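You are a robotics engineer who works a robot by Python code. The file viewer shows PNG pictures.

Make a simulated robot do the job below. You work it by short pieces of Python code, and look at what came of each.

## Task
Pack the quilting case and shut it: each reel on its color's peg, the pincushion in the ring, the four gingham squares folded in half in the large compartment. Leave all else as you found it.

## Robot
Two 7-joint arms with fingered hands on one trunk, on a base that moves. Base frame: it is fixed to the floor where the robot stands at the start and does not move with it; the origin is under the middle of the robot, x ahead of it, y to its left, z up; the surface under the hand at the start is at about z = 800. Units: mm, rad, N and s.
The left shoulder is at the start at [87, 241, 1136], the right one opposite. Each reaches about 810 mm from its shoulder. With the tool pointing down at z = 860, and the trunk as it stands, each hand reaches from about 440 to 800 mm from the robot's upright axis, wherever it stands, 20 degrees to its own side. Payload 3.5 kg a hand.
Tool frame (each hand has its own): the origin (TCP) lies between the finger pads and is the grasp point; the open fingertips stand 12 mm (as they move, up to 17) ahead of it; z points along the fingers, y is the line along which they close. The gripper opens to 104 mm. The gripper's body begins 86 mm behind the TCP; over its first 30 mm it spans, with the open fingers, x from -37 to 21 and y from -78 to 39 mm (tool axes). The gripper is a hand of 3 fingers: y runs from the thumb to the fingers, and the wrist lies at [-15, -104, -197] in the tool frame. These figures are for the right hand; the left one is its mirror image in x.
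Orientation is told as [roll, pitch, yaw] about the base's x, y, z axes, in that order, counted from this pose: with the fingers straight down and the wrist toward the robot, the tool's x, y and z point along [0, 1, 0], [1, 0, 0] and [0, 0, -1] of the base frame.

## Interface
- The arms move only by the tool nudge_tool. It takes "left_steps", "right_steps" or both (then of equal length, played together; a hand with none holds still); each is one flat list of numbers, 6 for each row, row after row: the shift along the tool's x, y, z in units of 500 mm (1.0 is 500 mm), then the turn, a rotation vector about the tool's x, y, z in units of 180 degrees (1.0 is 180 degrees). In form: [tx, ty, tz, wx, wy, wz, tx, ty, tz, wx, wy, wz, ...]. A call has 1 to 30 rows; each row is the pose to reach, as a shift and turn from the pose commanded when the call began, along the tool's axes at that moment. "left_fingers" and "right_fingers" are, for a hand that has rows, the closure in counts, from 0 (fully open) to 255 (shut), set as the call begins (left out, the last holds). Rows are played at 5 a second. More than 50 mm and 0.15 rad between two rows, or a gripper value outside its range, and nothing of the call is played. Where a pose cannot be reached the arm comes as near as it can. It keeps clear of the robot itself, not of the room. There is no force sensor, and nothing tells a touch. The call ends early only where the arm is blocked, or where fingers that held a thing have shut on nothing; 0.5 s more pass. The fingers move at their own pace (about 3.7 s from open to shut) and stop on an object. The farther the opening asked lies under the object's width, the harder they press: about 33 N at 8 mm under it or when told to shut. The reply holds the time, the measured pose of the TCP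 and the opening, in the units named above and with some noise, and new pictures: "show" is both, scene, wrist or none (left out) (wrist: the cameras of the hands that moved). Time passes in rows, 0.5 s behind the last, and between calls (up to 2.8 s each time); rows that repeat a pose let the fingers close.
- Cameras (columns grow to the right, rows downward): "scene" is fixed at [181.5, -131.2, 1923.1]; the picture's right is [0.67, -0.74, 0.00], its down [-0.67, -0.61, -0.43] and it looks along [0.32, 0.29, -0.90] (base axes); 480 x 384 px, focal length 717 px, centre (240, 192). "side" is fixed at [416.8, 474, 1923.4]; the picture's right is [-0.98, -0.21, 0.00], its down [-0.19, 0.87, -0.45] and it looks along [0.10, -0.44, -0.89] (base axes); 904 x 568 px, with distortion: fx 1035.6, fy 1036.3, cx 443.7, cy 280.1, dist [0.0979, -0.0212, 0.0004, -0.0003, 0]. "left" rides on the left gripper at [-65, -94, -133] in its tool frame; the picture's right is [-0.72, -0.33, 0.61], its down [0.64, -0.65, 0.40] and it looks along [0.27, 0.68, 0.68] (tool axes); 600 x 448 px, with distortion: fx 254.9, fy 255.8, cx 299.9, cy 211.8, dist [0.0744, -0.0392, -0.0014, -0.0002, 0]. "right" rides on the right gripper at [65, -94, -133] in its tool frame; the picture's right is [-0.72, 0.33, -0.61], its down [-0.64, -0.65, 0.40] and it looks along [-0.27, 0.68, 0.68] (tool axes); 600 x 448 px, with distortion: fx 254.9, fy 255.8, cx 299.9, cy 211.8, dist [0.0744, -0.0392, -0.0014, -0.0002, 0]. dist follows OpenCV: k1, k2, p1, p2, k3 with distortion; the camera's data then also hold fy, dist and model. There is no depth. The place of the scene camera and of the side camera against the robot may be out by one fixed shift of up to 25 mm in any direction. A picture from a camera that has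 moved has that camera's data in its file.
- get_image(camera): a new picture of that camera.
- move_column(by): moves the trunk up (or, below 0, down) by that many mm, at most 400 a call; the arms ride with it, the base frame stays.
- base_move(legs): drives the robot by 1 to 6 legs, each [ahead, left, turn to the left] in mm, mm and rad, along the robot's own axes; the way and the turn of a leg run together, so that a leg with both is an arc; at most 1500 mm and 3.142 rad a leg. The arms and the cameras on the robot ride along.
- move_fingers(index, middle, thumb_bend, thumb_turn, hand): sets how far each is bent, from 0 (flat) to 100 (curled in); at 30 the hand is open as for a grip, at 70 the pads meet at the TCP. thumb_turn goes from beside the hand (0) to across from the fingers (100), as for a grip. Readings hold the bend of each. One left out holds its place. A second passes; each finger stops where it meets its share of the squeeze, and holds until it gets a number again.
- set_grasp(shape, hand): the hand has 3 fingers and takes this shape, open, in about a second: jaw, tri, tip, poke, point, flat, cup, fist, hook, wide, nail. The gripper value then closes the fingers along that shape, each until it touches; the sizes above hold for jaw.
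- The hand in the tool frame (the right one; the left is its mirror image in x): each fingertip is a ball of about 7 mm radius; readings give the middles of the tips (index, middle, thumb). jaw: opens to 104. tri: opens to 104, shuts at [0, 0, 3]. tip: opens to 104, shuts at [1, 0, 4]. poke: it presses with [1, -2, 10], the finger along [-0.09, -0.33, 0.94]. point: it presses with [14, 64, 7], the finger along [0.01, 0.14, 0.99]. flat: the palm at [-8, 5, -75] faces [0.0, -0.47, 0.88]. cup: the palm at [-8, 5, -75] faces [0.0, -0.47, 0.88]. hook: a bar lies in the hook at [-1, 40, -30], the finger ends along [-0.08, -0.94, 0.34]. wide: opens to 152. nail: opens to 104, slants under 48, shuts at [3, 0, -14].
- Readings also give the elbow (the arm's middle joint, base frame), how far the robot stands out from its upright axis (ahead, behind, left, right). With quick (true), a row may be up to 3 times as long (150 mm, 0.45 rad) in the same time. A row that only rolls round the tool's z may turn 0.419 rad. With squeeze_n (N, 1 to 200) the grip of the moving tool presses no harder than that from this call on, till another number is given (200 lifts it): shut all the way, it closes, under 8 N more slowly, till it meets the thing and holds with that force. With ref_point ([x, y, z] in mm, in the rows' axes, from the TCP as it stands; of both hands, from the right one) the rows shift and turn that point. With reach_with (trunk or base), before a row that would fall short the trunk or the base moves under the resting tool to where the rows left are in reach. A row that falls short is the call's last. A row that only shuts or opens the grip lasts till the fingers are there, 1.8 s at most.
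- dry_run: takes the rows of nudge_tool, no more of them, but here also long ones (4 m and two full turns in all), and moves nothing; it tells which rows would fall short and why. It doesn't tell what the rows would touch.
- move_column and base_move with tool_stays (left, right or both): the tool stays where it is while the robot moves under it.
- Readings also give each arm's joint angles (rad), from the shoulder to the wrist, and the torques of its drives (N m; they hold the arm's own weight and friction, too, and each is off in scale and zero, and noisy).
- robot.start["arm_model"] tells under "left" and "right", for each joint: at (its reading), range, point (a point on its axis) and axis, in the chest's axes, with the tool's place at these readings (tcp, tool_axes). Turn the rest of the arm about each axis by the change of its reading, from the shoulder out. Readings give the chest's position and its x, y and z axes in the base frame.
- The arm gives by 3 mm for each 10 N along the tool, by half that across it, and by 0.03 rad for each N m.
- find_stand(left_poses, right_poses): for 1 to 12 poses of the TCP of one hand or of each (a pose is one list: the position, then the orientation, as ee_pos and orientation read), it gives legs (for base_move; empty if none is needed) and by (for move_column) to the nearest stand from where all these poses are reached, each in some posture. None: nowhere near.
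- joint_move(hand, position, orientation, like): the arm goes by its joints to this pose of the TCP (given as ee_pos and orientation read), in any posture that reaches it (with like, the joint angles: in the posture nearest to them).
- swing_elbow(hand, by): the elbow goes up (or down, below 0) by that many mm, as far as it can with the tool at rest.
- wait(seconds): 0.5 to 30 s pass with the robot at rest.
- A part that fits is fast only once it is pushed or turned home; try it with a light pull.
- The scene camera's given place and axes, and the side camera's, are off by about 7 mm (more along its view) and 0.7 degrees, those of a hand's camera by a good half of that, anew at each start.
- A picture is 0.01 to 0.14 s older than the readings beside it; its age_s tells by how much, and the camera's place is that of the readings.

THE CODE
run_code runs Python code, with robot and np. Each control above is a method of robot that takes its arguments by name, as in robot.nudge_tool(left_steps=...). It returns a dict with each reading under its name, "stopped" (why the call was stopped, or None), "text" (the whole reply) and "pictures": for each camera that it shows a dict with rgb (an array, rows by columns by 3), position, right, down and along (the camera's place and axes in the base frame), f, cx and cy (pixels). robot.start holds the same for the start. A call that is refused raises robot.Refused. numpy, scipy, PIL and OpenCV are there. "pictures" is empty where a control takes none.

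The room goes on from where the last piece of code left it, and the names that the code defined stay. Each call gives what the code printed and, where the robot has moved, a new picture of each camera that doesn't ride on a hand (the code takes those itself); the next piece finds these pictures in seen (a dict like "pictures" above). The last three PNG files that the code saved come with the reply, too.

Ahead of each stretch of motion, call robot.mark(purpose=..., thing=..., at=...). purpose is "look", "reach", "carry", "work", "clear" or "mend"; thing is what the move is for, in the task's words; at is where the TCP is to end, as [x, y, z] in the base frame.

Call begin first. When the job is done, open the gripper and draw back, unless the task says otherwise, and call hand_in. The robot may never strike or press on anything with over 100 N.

Request:
begin()

```text
The code runs in /workdir/runs/start0.
time: 0.0
left_ee_pos: [488.4, 288.7, 1104.7]
left_orientation: [0.0, 0.002, 0.0]
left_opening: 103.7
left_shape: jaw
left_bend: [30.0, 30.0, 30.0, 97.0]
left_fingertips: [[-6.0, 58.2, 2.9], [11.2, 59.2, 4.2], [0.0, -58.9, 2.6]]
left_joint angles: [1.82, 1.107, -1.03, 2.068, 1.354, -1.696, 0.88]
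left_joint torques: [9.32, 0.21, 5.24, -1.01, -0.43, 0.47, 0.11]
left_elbow: [243.0, 499.0, 1160.0]
right_ee_pos: [550.5, -115.4, 975.1]
right_orientation: [0.0, 0.0, 0.0]
right_opening: 103.7
right_shape: jaw
right_bend: [30.0, 30.0, 30.0, 97.0]
right_fingertips: [[6.1, 58.3, 2.8], [-11.0, 59.0, 4.5], [-0.4, -59.2, 1.3]]
right_joint angles: [1.503, 0.553, -1.134, 1.932, 0.838, -1.703, 1.155]
right_joint torques: [13.11, -0.22, 5.43, 0.74, -0.54, 0.19, -0.08]
right_elbow: [352.0, -377.0, 1079.0]
trunk travel left (down, up): [-233.0, 521.0]
robot x, y, heading: [-0.6, -3.2, -0.002]
stands out: [630.0, 240.0, 570.0, 450.0]
chest position: [67.3, -0.0, 1139.5]
chest axes: [[0.9824, 0.0, -0.1869], [0.0, 1.0, 0.0], [0.1869, 0.0, 0.9824]]
at 0 s; pictures: scene, side
```

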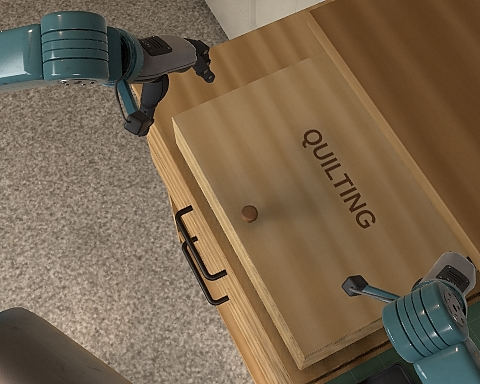

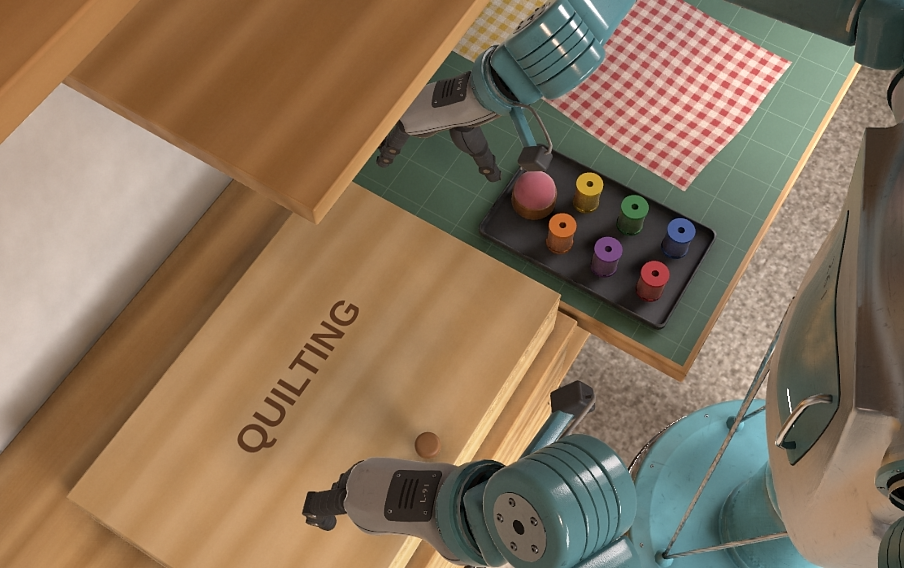

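```python
from PIL import Image
import json
print(robot.start.keys())
for k,v in robot.start.items():
    if k not in ('pictures','text'): print(k, v)
pics={}
for c in ['scene','side','left','right']:
    r=robot.get_image(camera=c)
    print(r.keys())
    p=r['pictures'][c]
    pics[c]=p
    print(c,{k:v for k,v in p.items() if k!='rgb'})
    Image.fromarray(p['rgb']).save(f'{c}0.png')
Image.fromarray(pics['scene']['rgb']).resize((1440,1152),Image.LANCZOS).save('scene0b.png')
Image.fromarray(pics['left']['rgb']).resize((1200,896),Image.LANCZOS).save('left0b.png')
Image.fromarray(pics['right']['rgb']).resize((1200,896),Image.LANCZOS).save('right0b.png')
```

```text
dict_keys(['stopped', 'text', 'time', 'left_ee_pos', 'left_orientation', 'left_opening', 'left_shape', 'left_bend', 'left_fingertips', 'left_joint angles', 'left_joint torques', 'left_elbow', 'right_ee_pos', 'right_orientation', 'right_opening', 'right_shape', 'right_bend', 'right_fingertips', 'right_joint angles', 'right_joint torques', 'right_elbow', 'trunk travel left (down, up)', 'robot x, y, heading', 'stands out', 'chest position', 'chest axes', 'pictures', 'arm_model'])
stopped None
time 0.0
left_ee_pos [488.4, 288.7, 1104.7]
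left_orientation [0.0, 0.002, 0.0]
left_opening 103.7
left_shape jaw
left_bend [30.0, 30.0, 30.0, 97.0]
left_fingertips [[-6.0, 58.2, 2.9], [11.2, 59.2, 4.2], [0.0, -58.9, 2.6]]
left_joint angles [1.82, 1.107, -1.03, 2.068, 1.354, -1.696, 0.88]
left_joint torques [9.32, 0.21, 5.24, -1.01, -0.43, 0.47, 0.11]
left_elbow [243.0, 499.0, 1160.0]
right_ee_pos [550.5, -115.4, 975.1]
right_orientation [0.0, 0.0, 0.0]
right_opening 103.7
right_shape jaw
right_bend [30.0, 30.0, 30.0, 97.0]
right_fingertips [[6.1, 58.3, 2.8], [-11.0, 59.0, 4.5], [-0.4, -59.2, 1.3]]
right_joint angles [1.503, 0.553, -1.134, 1.932, 0.838, -1.703, 1.155]
right_joint torques [13.11, -0.22, 5.43, 0.74, -0.54, 0.19, -0.08]
right_elbow [352.0, -377.0, 1079.0]
trunk travel left (down, up) [-233.0, 521.0]
robot x, y, heading [-0.6, -3.2, -0.002]
stands out [630.0, 240.0, 570.0, 450.0]
chest position [67.3, -0.0, 1139.5]
chest axes [[0.9824, 0.0, -0.1869], [0.0, 1.0, 0.0], [0.1869, 0.0, 0.9824]]
arm_model {'left': {'at': [1.81985, 1.10636, -1.02974, 2.06856, 1.35403, -1.69611, 0.87982], 'range': [[-1.15192, 2.96706], [-0.40143, 2.56563], [-2.56563, 2.56563], [0.03491, 2.51327], [-2.86234, 2.86234], [-2.00713, 2.00713], [-3.00197, 3.00197]], 'point': [[20.0, 173.5, 0.0], [20.0, 240.5, 0.0], [59.3, 321.4, 10.0], [168.6, 499.1, 53.1], [217.8, 448.3, 114.5], [280.9, 303.7, 218.9], [321.6, 303.7, 181.9]], 'axis': [[0.0, -1.0, 0.0], [-0.2465, 0.0, 0.9691], [-0.4341, -0.8941, -0.1104], [0.6576, -0.2307, -0.7172], [-0.3337, 0.7643, -0.5518], [-0.5182, -0.6377, -0.5699], [-0.7396, -0.0005, 0.6731]], 'slides': [False, False, False, False, False, False, False], 'tcp': [420.2, 288.7, 44.5], 'tool_axes': [[-0.0007, 1.0, 0.0], [0.9826, 0.0007, 0.1856], [0.1856, 0.0001, -0.9826]]}, 'right': {'at': [1.5029, 0.55275, -1.13481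, 1.93208, 0.83758, -1.70362, 1.15558], 'range': [[-1.15192, 2.96706], [-0.40143, 2.56563], [-2.56563, 2.56563], [0.03491, 2.51327], [-2.86234, 2.86234], [-2.00713, 2.00713], [-3.00197, 3.00197]], 'point': [[20.0, -173.5, 0.0], [20.0, -240.5, 0.0], [96.8, -288.0, -5.2], [290.6, -376.7, -6.3], [333.7, -302.2, 30.4], [366.1, -130.4, 103.1], [406.8, -130.4, 66.1]], 'axis': [[0.0, -1.0, 0.0], [-0.0679, 0.0, -0.9977], [0.8491, -0.5251, -0.0578], [-0.1596, -0.3594, 0.9194], [0.171, 0.9072, 0.3843], [0.6156, -0.4029, 0.6773], [0.7399, -0.0005, -0.6727]], 'slides': [False, False, False, False, False, False, False], 'tcp': [505.4, -115.4, -71.3], 'tool_axes': [[0.0, 1.0, -0.0007], [0.9825, 0.0001, 0.186], [0.186, -0.0007, -0.9825]]}}
dict_keys(['stopped', 'text', 'taken', 'pictures'])
scene {'position': array([ 181.5, -131.2, 1923.1]), 'right': array([ 0.6727, -0.7399,  0.    ]), 'down': array([-0.668 , -0.6073, -0.4301]), 'along': array([ 0.3183,  0.2893, -0.9028]), 'f': 716.6, 'cx': 240.0, 'cy': 192.0, 'age_s': 0.102}
dict_keys(['stopped', 'text', 'taken', 'pictures'])
side {'position': array([ 416.8,  474. , 1923.4]), 'right': array([-0.9771, -0.2129,  0.    ]), 'down': array([-0.1903,  0.8732, -0.4487]), 'along': array([ 0.0955, -0.4384, -0.8937]), 'f': 1035.6, 'cx': 443.7, 'cy': 280.1, 'fy': 1036.3, 'dist': array([ 0.0979, -0.0212,  0.0004, -0.0003,  0.    ]), 'model': 'radial', 'age_s': 0.057}
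dict_keys(['stopped', 'text', 'taken', 'pictures'])
left {'position': array([ 394.9,  223.7, 1237.6]), 'right': array([-0.3275, -0.7199, -0.612 ]), 'down': array([-0.6533,  0.6404, -0.4037]), 'along': array([ 0.6825,  0.2676, -0.6801]), 'f': 254.9, 'cx': 299.9, 'cy': 211.8, 'fy': 255.8, 'dist': array([ 0.0744, -0.0392, -0.0014, -0.0002,  0.    ]), 'model': 'radial', 'age_s': 0.028}
dict_keys(['stopped', 'text', 'taken', 'pictures'])
right {'position': array([ 456.7,  -51. , 1107.4]), 'right': array([ 0.3265, -0.7182,  0.6145]), 'down': array([-0.6539, -0.6411, -0.4018]), 'along': array([ 0.6825, -0.2706, -0.6789]), 'f': 254.9, 'cx': 299.9, 'cy': 211.8, 'fy': 255.8, 'dist': array([ 0.0744, -0.0392, -0.0014, -0.0002,  0.    ]), 'model': 'radial', 'age_s': 0.039}
at 0 s; pictures: scene0b.png, left0b.png, right0b.png
```

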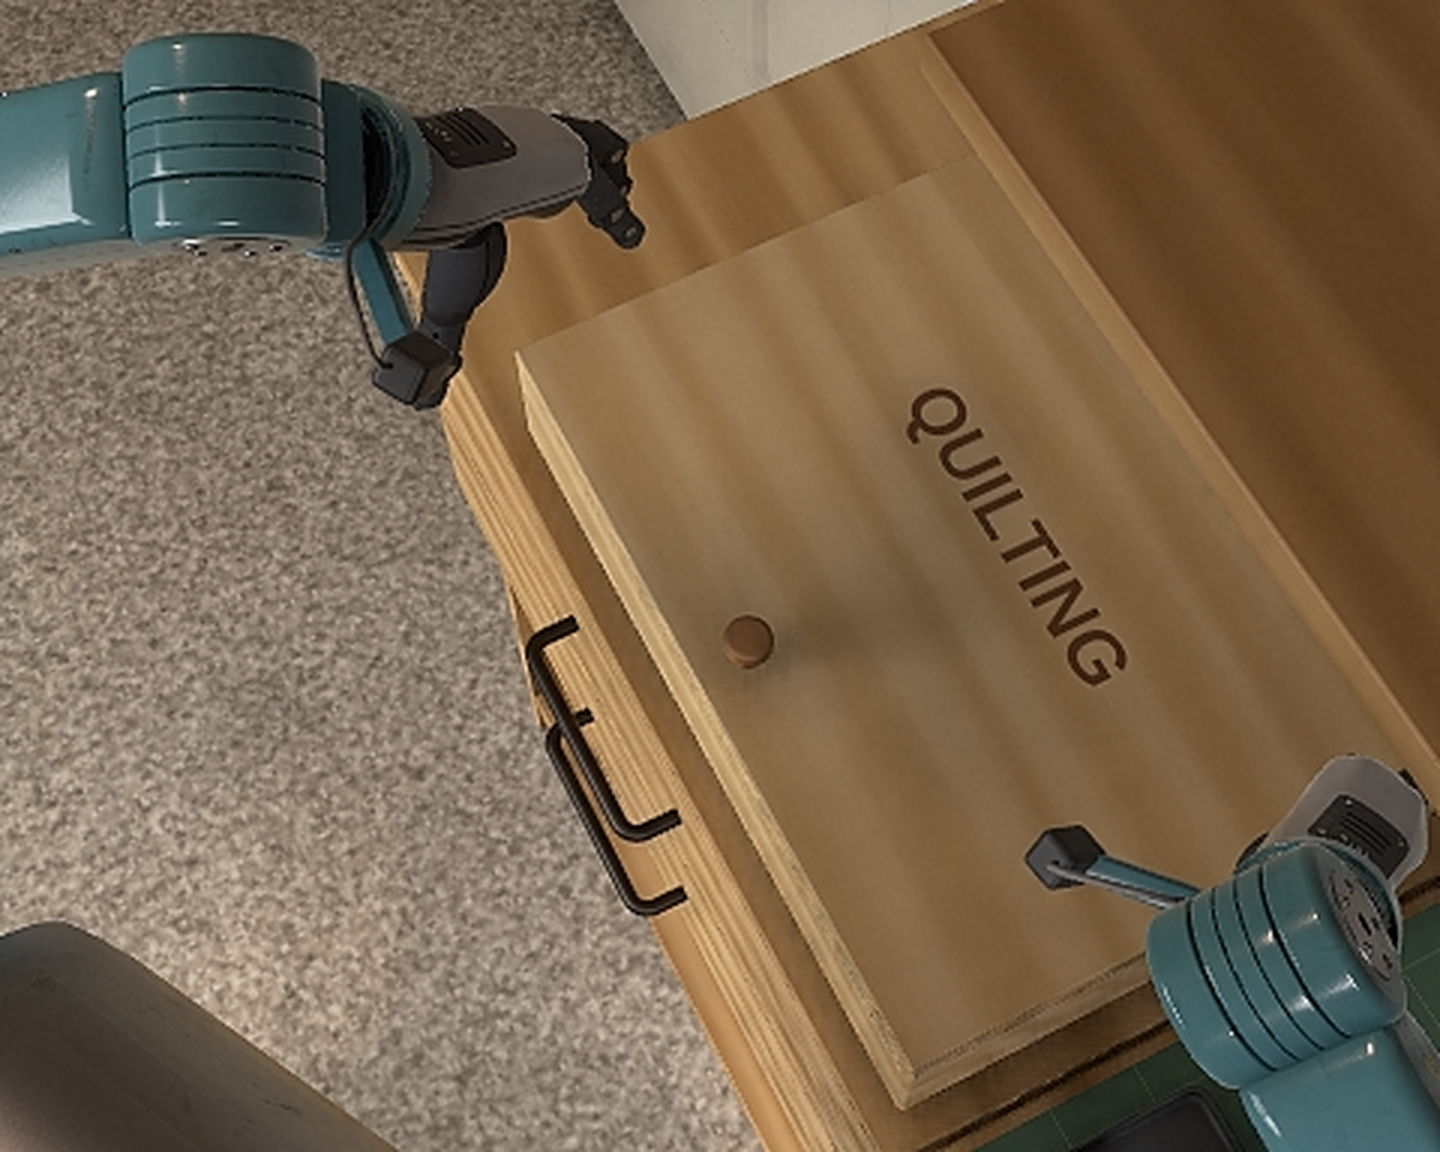

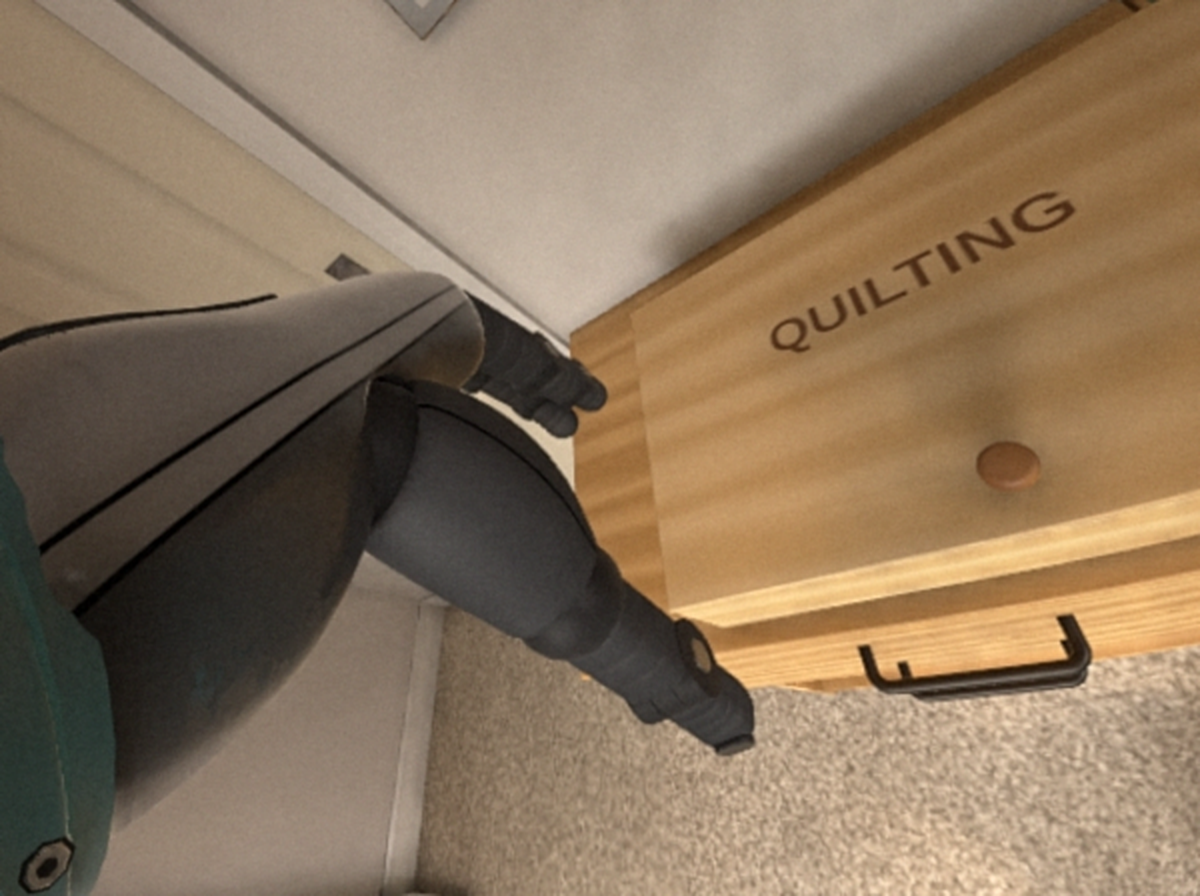

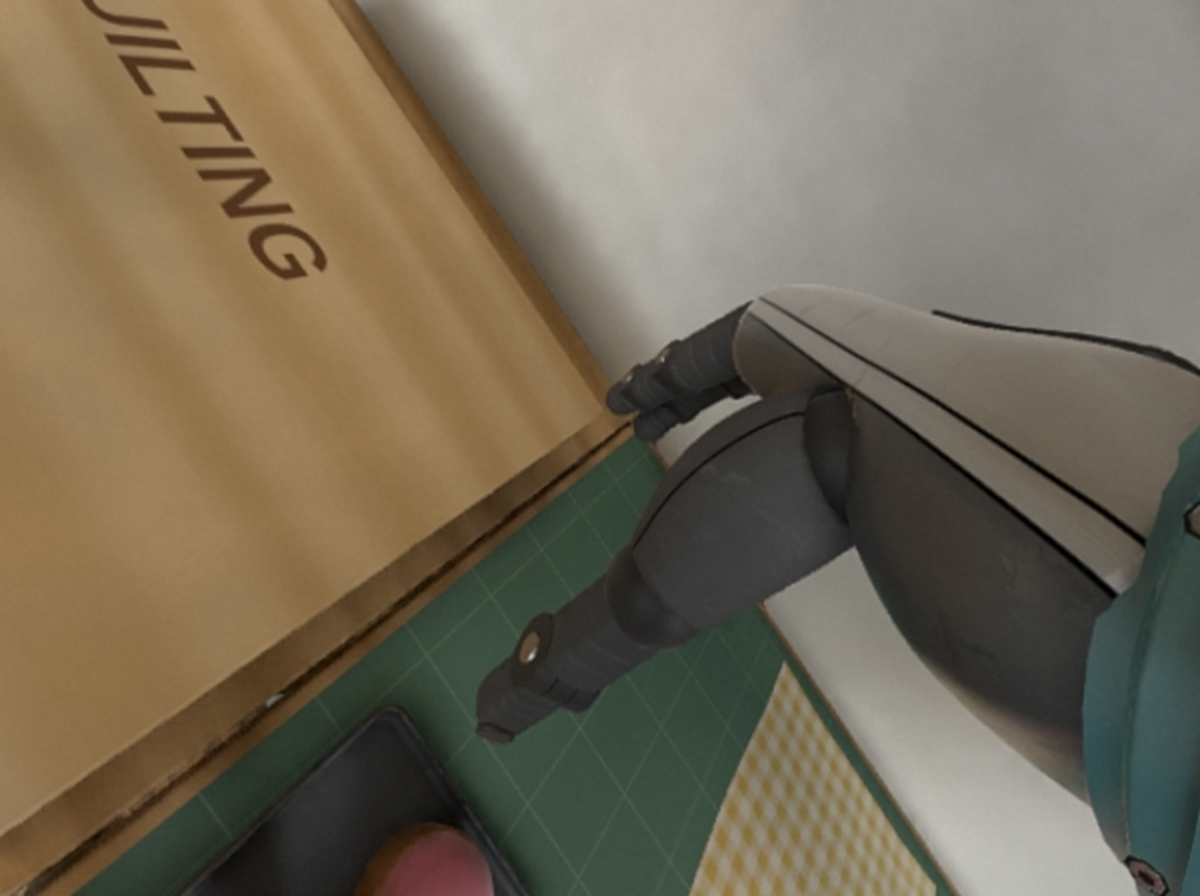

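```python
import cv2
from scipy.spatial.transform import Rotation as Rot
np.set_printoptions(precision=3,suppress=True,linewidth=160)
def Kd(p):
    K=np.array([[p['f'],0,p['cx']],[0,p.get('fy',p['f']),p['cy']],[0,0,1.]])
    d=np.array(p.get('dist',np.zeros(5)),float)
    return K,d
def Rc(p): return np.array([p['right'],p['down'],p['along']],float)
def ray(p,u,v):
    K,d=Kd(p)
    n=cv2.undistortPointsIter(np.array([[[u,v]]],float),K,d,None,None,(3,100,1e-9))[0,0]
    r=Rc(p).T@np.array([n[0],n[1],1.]); return r/np.linalg.norm(r)
def onz(p,u,v,z):
    r=ray(p,u,v); o=np.array(p['position']); return o+r*(z-o[2])/r[2]
def proj(p,P):
    P=np.atleast_2d(np.array(P,float)); K,d=Kd(p)
    c=(P-np.array(p['position']))@Rc(p).T
    uv,_=cv2.projectPoints(c,np.zeros(3),np.zeros(3),K,d)
    return uv[:,0,:]
def tri(obs):
    A=np.zeros((3,3));b=np.zeros(3)
    for p,u,v in obs:
        r=ray(p,u,v);M=np.eye(3)-np.outer(r,r);A+=M;b+=M@np.array(p['position'])
    X=np.linalg.solve(A,b)
    return X,[ (proj(p,X)[0]-[u,v]).round(1) for p,u,v in obs]
def crop(p,box,s,name,grid=20):
    from PIL import ImageDraw
    im=Image.fromarray(p['rgb']).crop(box); im=im.resize((im.width*s,im.height*s),Image.BICUBIC)
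    d=ImageDraw.Draw(im)
    if grid:
        for u in range((box[0]//grid+1)*grid,box[2],grid):
            x=(u-box[0]+.5)*s; d.line([x,0,x,8],fill='cyan'); d.text((x+2,8),str(u),fill='cyan')
        for v in range((box[1]//grid+1)*grid,box[3],grid):
            y=(v-box[1]+.5)*s; d.line([0,y,8,y],fill='cyan'); d.text((10,y-5),str(v),fill='cyan')
    im.save(name)
def ortho(p,z,xr,yr,s=2,name=None,grid=50):
    # top view: x up, y left
    from PIL import ImageDraw
    xs=np.arange(xr[1],xr[0],-1/s); ys=np.arange(yr[1],yr[0],-1/s)
    Y,X=np.meshgrid(ys,xs); P=np.stack([X.ravel(),Y.ravel(),np.full(X.size,z)],1)
    c=(P-np.array(p['position']))@Rc(p).T
    K,d=Kd(p); zc=np.where(c[:,2]>1,c[:,2],np.nan)
    a=c[:,0]/zc;b=c[:,1]/zc;r2=a*a+b*b
    k=1+d[0]*r2+d[1]*r2**2+d[4]*r2**3
    u=K[0,0]*(a*k+2*d[2]*a*b+d[3]*(r2+2*a*a))+K[0,2]; v=K[1,1]*(b*k+d[2]*(r2+2*b*b)+2*d[3]*a*b)+K[1,2]
    bad=~(r2<2.6); u[bad]=-10;v[bad]=-10
    out=cv2.remap(p['rgb'],u.reshape(X.shape).astype('f4'),v.reshape(X.shape).astype('f4'),cv2.INTER_CUBIC)
    im=Image.fromarray(out)
    if name:
        dr=ImageDraw.Draw(im)
        if grid:
          for x in range(int(np.ceil(xr[0]/grid))*grid,int(xr[1]),grid):
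            yy=(xr[1]-x)*s; dr.text((2,yy-5),str(x),fill='cyan')
            for y in range(int(np.ceil(yr[0]/grid))*grid,int(yr[1]),grid):
                xx=(yr[1]-y)*s; dr.line([xx-3,yy,xx+3,yy],fill='cyan'); dr.line([xx,yy-3,xx,yy+3],fill='cyan')
          for y in range(int(np.ceil(yr[0]/grid))*grid,int(yr[1]),grid):
            dr.text(((yr[1]-y)*s-10,2),str(y),fill='cyan')
        im.save(name)
    return out
crop(pics['side'],(0,0,904,568),2,'a.png',50)
ortho(pics['side'],800,(100,900),(-750,500),1.2,'b.png')
print('knob',tri([(pics['scene'],249.3,213),(pics['side'],427,444),(pics['left'],504,231.5)]))
print('knob',tri([(pics['scene'],249.3,213),(pics['side'],427,444)]))
print('lid FR',tri([(pics['scene'],305,357),(pics['side'],559,295)]))
print('lid FL',tri([(pics['scene'],172,117),(pics['left'],335,305)]))
print('lid BL',tri([(pics['scene'],326,51),(pics['left'],316,157),(pics['side'],68,496)]))
```

```text
knob (array([506.759, 158.537, 913.53 ]), [array([-6.4,  5.7]), array([-3.8, -5. ]), array([-8.2, -4.8])])
knob (array([510.207, 159.702, 917.143]), [array([-5.5,  2.8]), array([-7.5, -5.7])])
lid FR (array([405.719, -43.745, 894.   ]), [array([-4.8,  2.5]), array([-5.8, -4.1])])
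lid FL (array([645.738, 474.638, 681.943]), [array([0.5, 3.4]), array([-2.9, -0.6])])
lid BL (array([852.201, 275.945, 877.789]), [array([-1.7,  2.9]), array([-1.4,  0.8]), array([-3.9, -4.4])])
at 0 s; pictures: a.png, b.png
```

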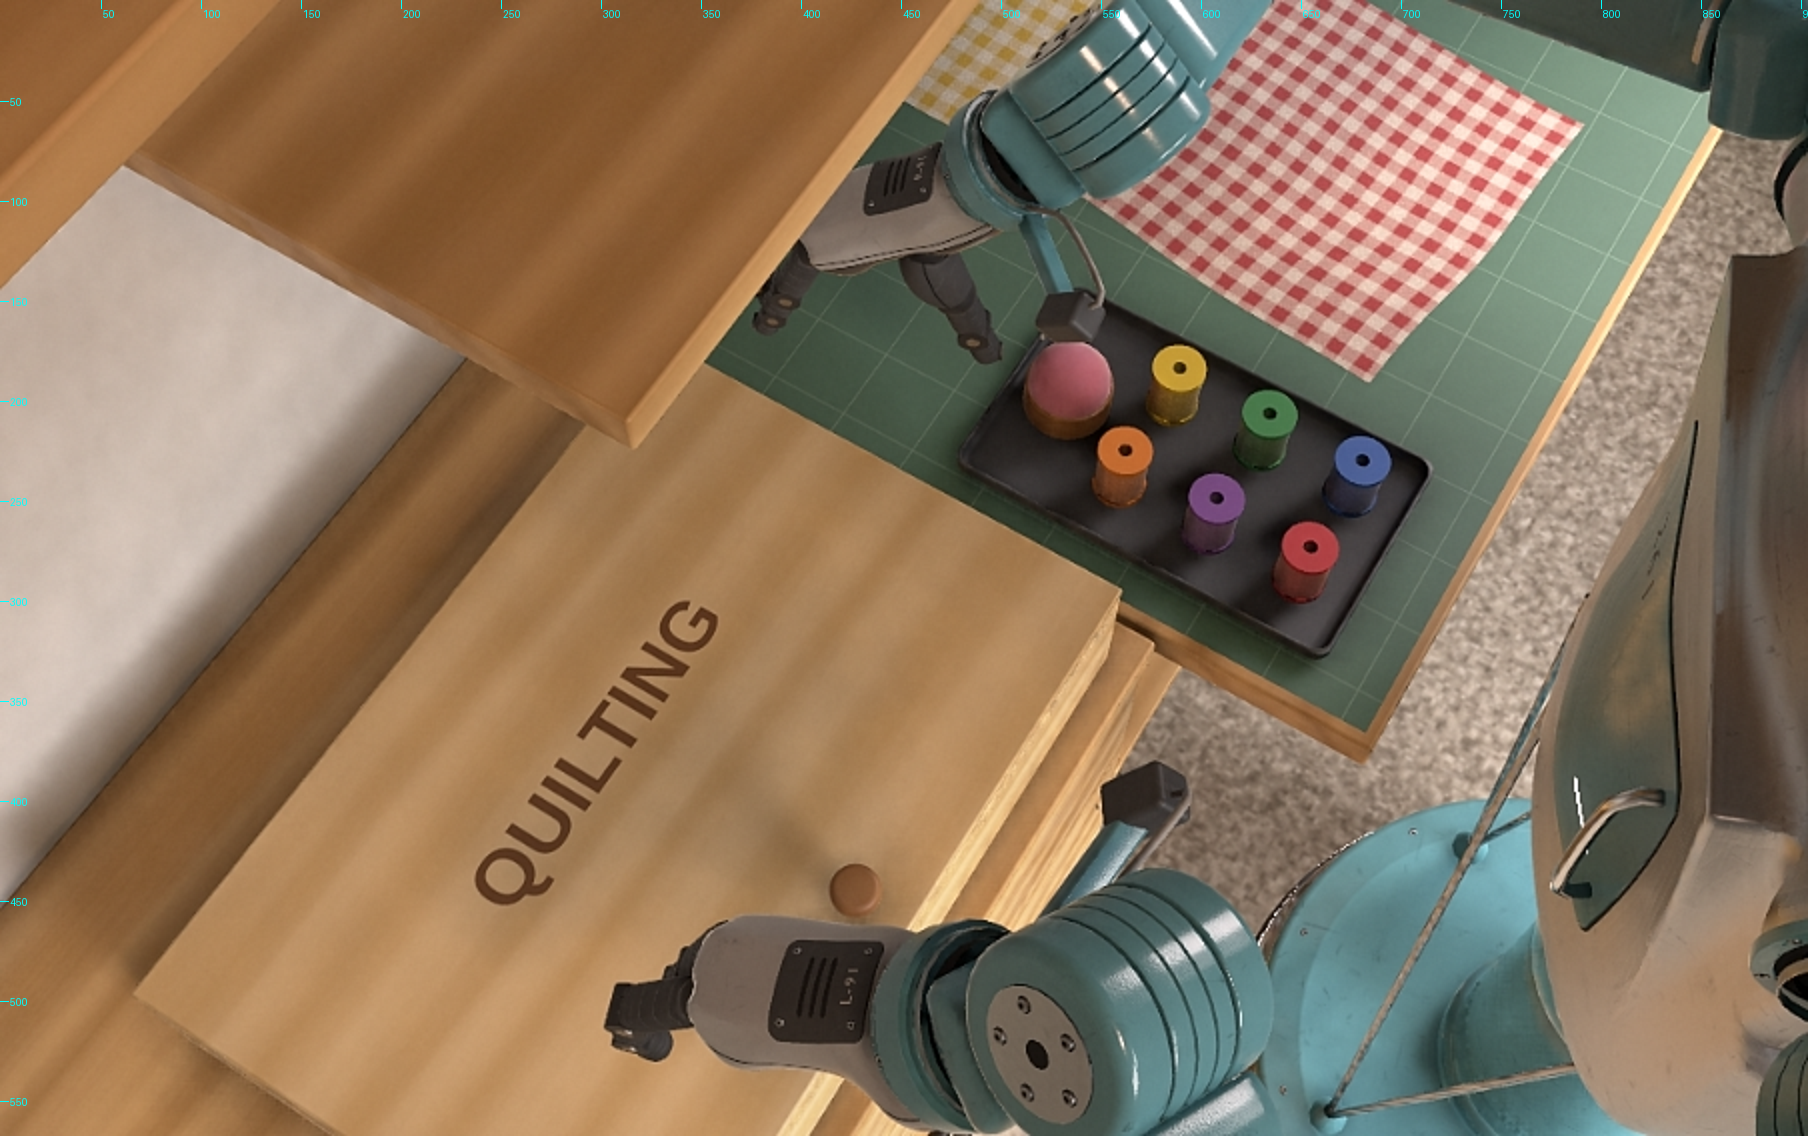

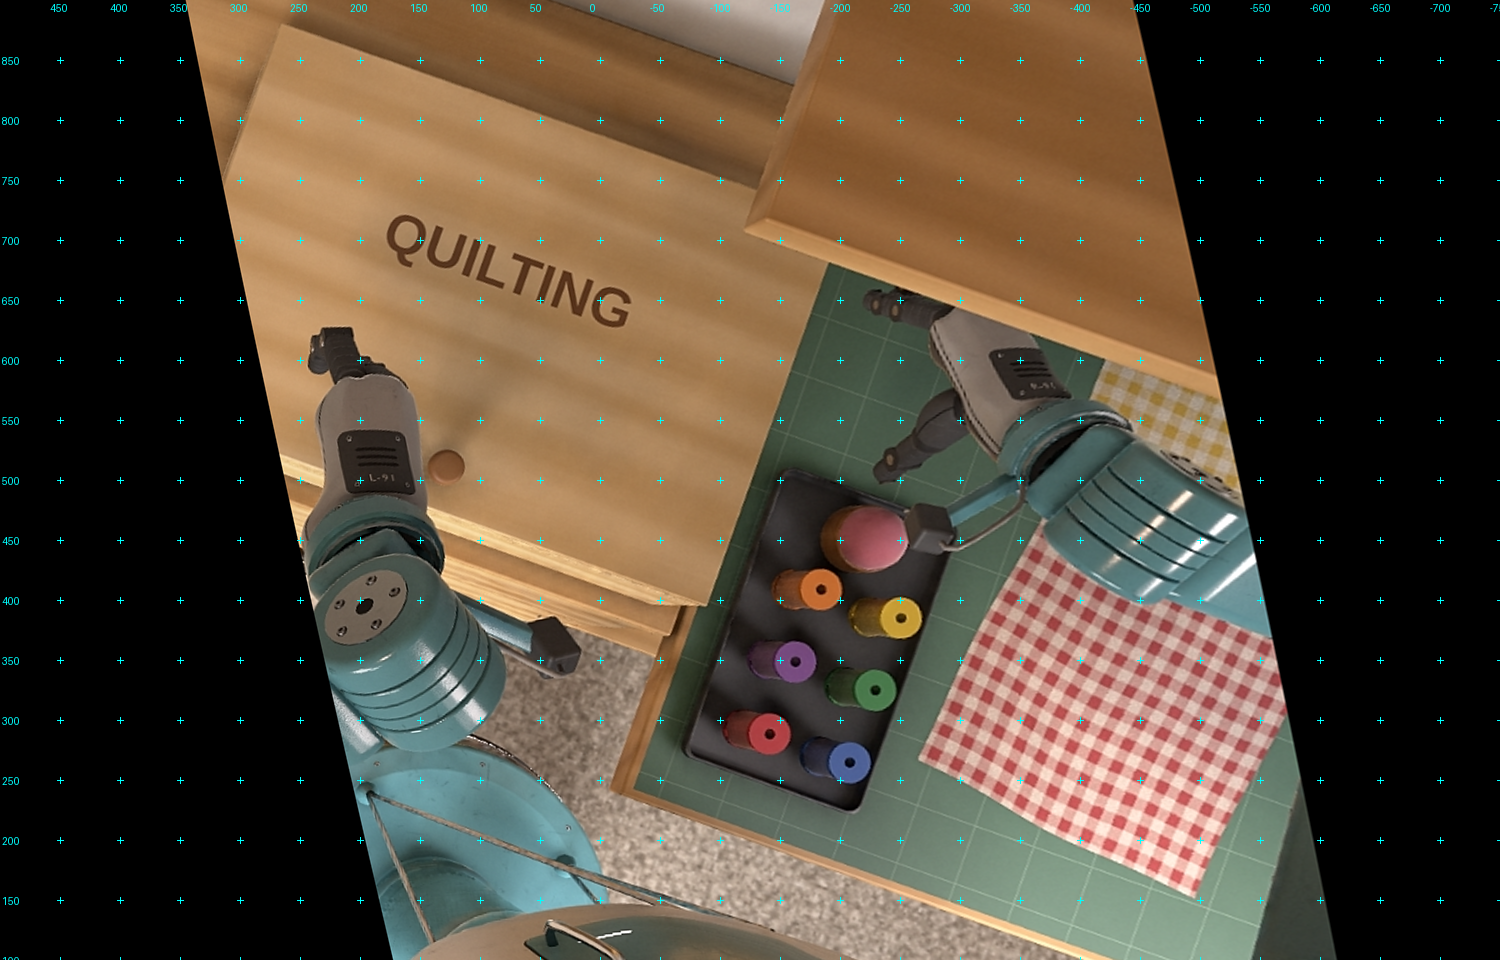

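```python
def avg(c,n=6):
    ps=[robot.get_image(camera=c)['pictures'][c] for i in range(n)]
    p=dict(ps[-1]); p['rgb']=np.mean([q['rgb'].astype(float) for q in ps],0).round().astype('uint8')
    for k in ('position','right','down','along'): p[k]=np.mean([q[k] for q in ps],0)
    return p
P0={c:avg(c) for c in ['scene','side','left','right']}
ims=[ortho(P0[c],885,(350,900),(-200,450),1.2,'t.png') for c in ['scene','side','left','right']]
H,W=ims[0].shape[:2]
out=np.vstack([np.hstack(ims[:2]),np.hstack(ims[2:])])
Image.fromarray(out).save('a.png')
r=robot.wait(seconds=0.5) if False else None
crop(P0['scene'],(130,0,480,384),4,'b.png')
crop(P0['right'],(0,0,480,448),3,'c.png')
```

```text
at 0 s; pictures: a.png, b.png, c.png
```

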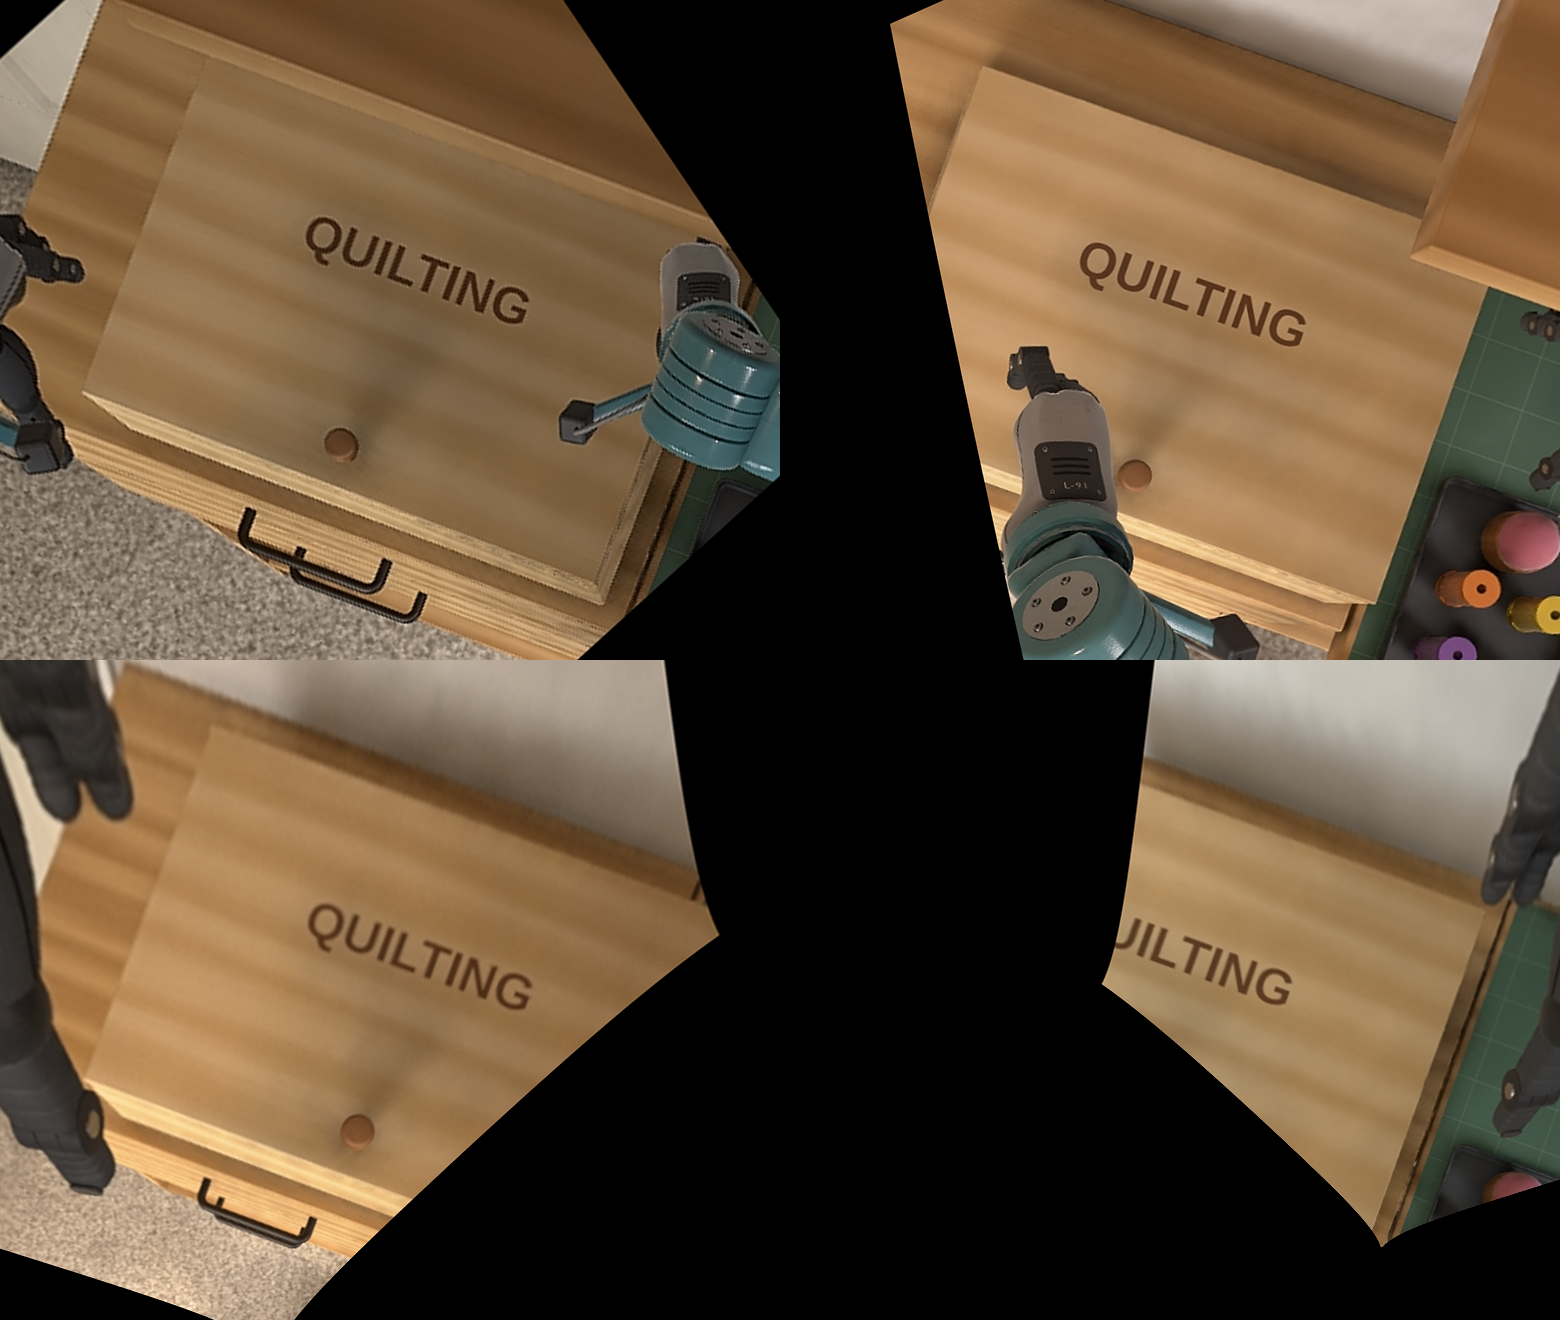

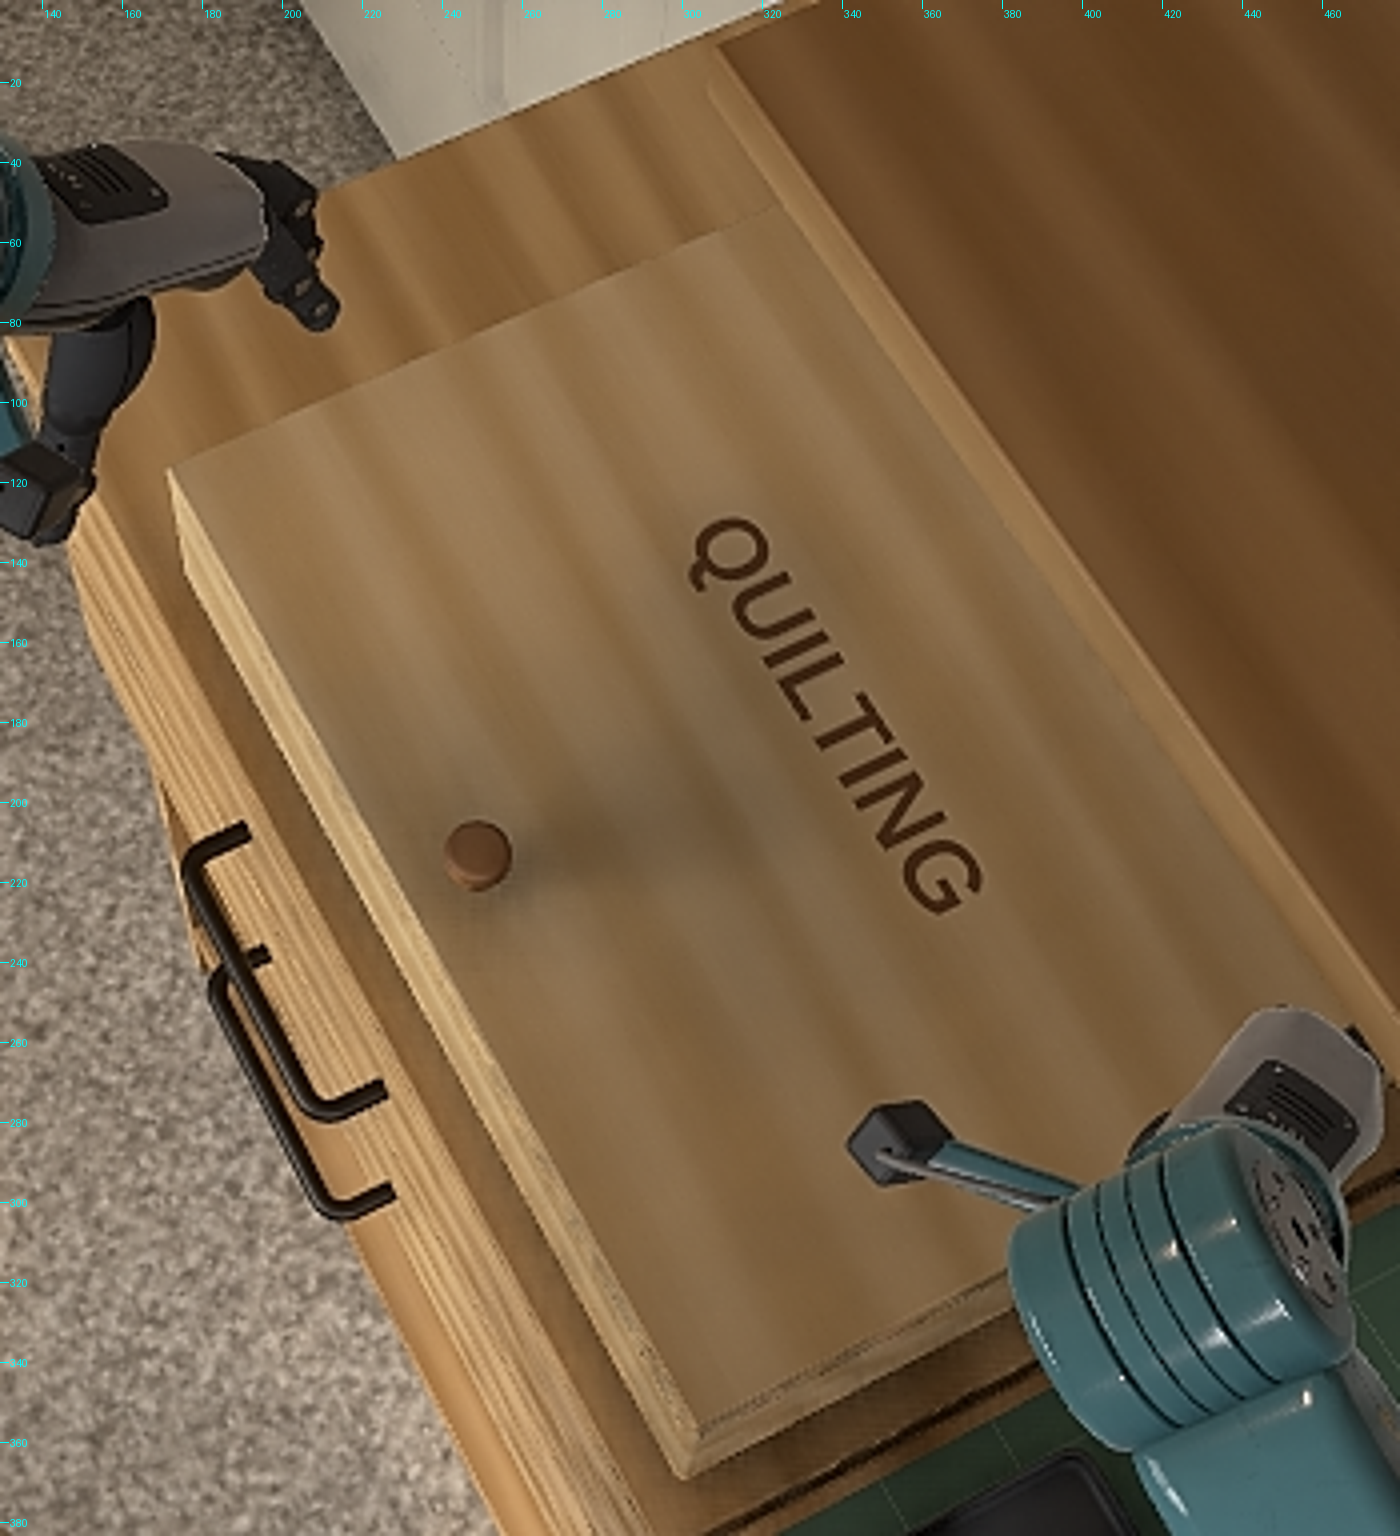

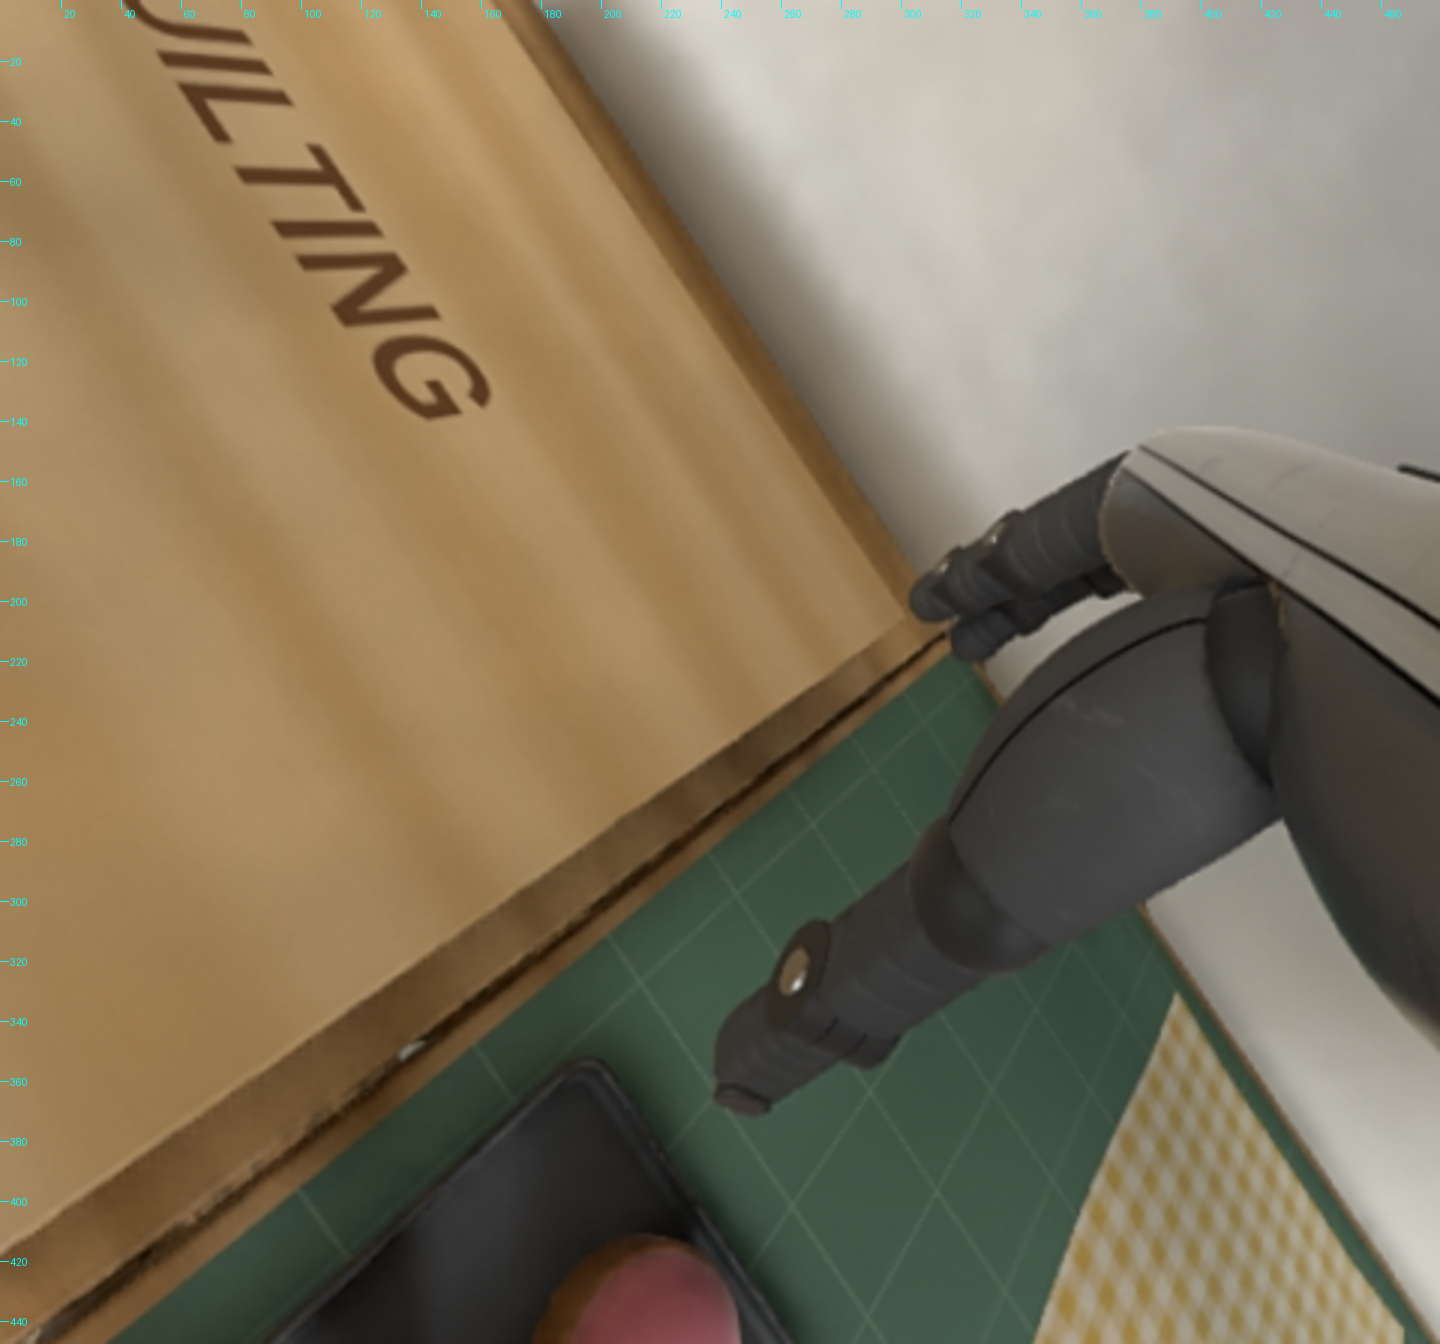

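```python
from scipy.optimize import least_squares
R0=np.array([[0,1,0],[1,0,0],[0,0,-1.]]).T
def toolR(o): return Rot.from_euler('xyz',o).as_matrix()@R0
def toolO(R): return Rot.from_matrix(R@R0.T).as_euler('xyz')
S0=robot.start
def tipsW(S,h): return np.array(S[h+'_ee_pos'])+np.array(S[h+'_fingertips'])@toolR(S[h+'_orientation']).T
for c in P0: P0[c]['cam']=c
from PIL import ImageDraw
def overlay(p,pts,box,s,name=None,col='lime',r=3):
    im=Image.fromarray(p['rgb']).crop(box); im=im.resize((im.width*s,im.height*s),Image.BICUBIC); d=ImageDraw.Draw(im)
    if len(pts):
      for u,v in proj(p,pts):
        x=(u-box[0]+.5)*s;y=(v-box[1]+.5)*s; d.ellipse([x-r,y-r,x+r,y+r],outline=col)
    g=10 if s>=5 else 20
    for u in range((box[0]//g+1)*g,box[2],g):
        x=(u-box[0]+.5)*s; d.line([x,0,x,8],fill='cyan'); d.text((x+2,8),str(u),fill='cyan')
    for v in range((box[1]//g+1)*g,box[3],g):
        y=(v-box[1]+.5)*s; d.line([0,y,8,y],fill='cyan'); d.text((10,y-5),str(v),fill='cyan')
    if name: im.save(name)
    return im
def sheet(ims,name,cols=2):
    w=max(i.width for i in ims);h=max(i.height for i in ims);rows=(len(ims)+cols-1)//cols
    o=Image.new('RGB',(w*cols,h*rows))
    for k,i in enumerate(ims): o.paste(i,((k%cols)*w,(k//cols)*h))
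    o.save(name)
TL=tipsW(S0,'left');TR=tipsW(S0,'right')
print(TL,TR)
for c in P0: print(c,proj(P0[c],np.vstack([TL,TR])).round(1).tolist())
sheet([overlay(P0['scene'],TL,(120,30,240,150),6),overlay(P0['side'],TL,(270,450,390,568),6),overlay(P0['side'],TR,(360,110,520,200),5),overlay(P0['scene'],TR,(370,230,480,340),6)],'a.png')
sheet([overlay(P0['left'],TL,(240,160,340,240),7),overlay(P0['left'],TL,(310,310,410,390),7),overlay(P0['right'],TR,(280,160,380,240),7),overlay(P0['right'],TR,(210,310,310,390),7)],'b.png')
```

```text
[[ 546.594  282.7   1101.684]
 [ 547.591  299.9   1100.382]
 [ 429.495  288.7   1102.218]] [[ 608.8 -109.3  972.3]
 [ 609.5 -126.4  970.6]
 [ 491.3 -115.8  973.8]]
scene [[195.5, 87.9], [187.1, 80.9], [130.5, 140.5], [434.2, 270.9], [444.3, 278.8], [387.0, 335.3]]
side [[335.7, 502.2], [328.9, 523.6], [478.2, 541.0], [385.2, 170.1], [388.4, 157.9], [492.8, 184.1]]
left [[289.1, 204.0], [275.5, 217.0], [348.2, 356.0], [609.2, -19.3], [603.2, -15.8], [9.4, 344.5]]
right [[-3017059.1, -3829295.8], [-2157693.8, -2690223.6], [-681.9, -552.7], [310.2, 202.4], [323.3, 215.8], [252.1, 355.2]]
at 0 s; pictures: a.png, b.png
```

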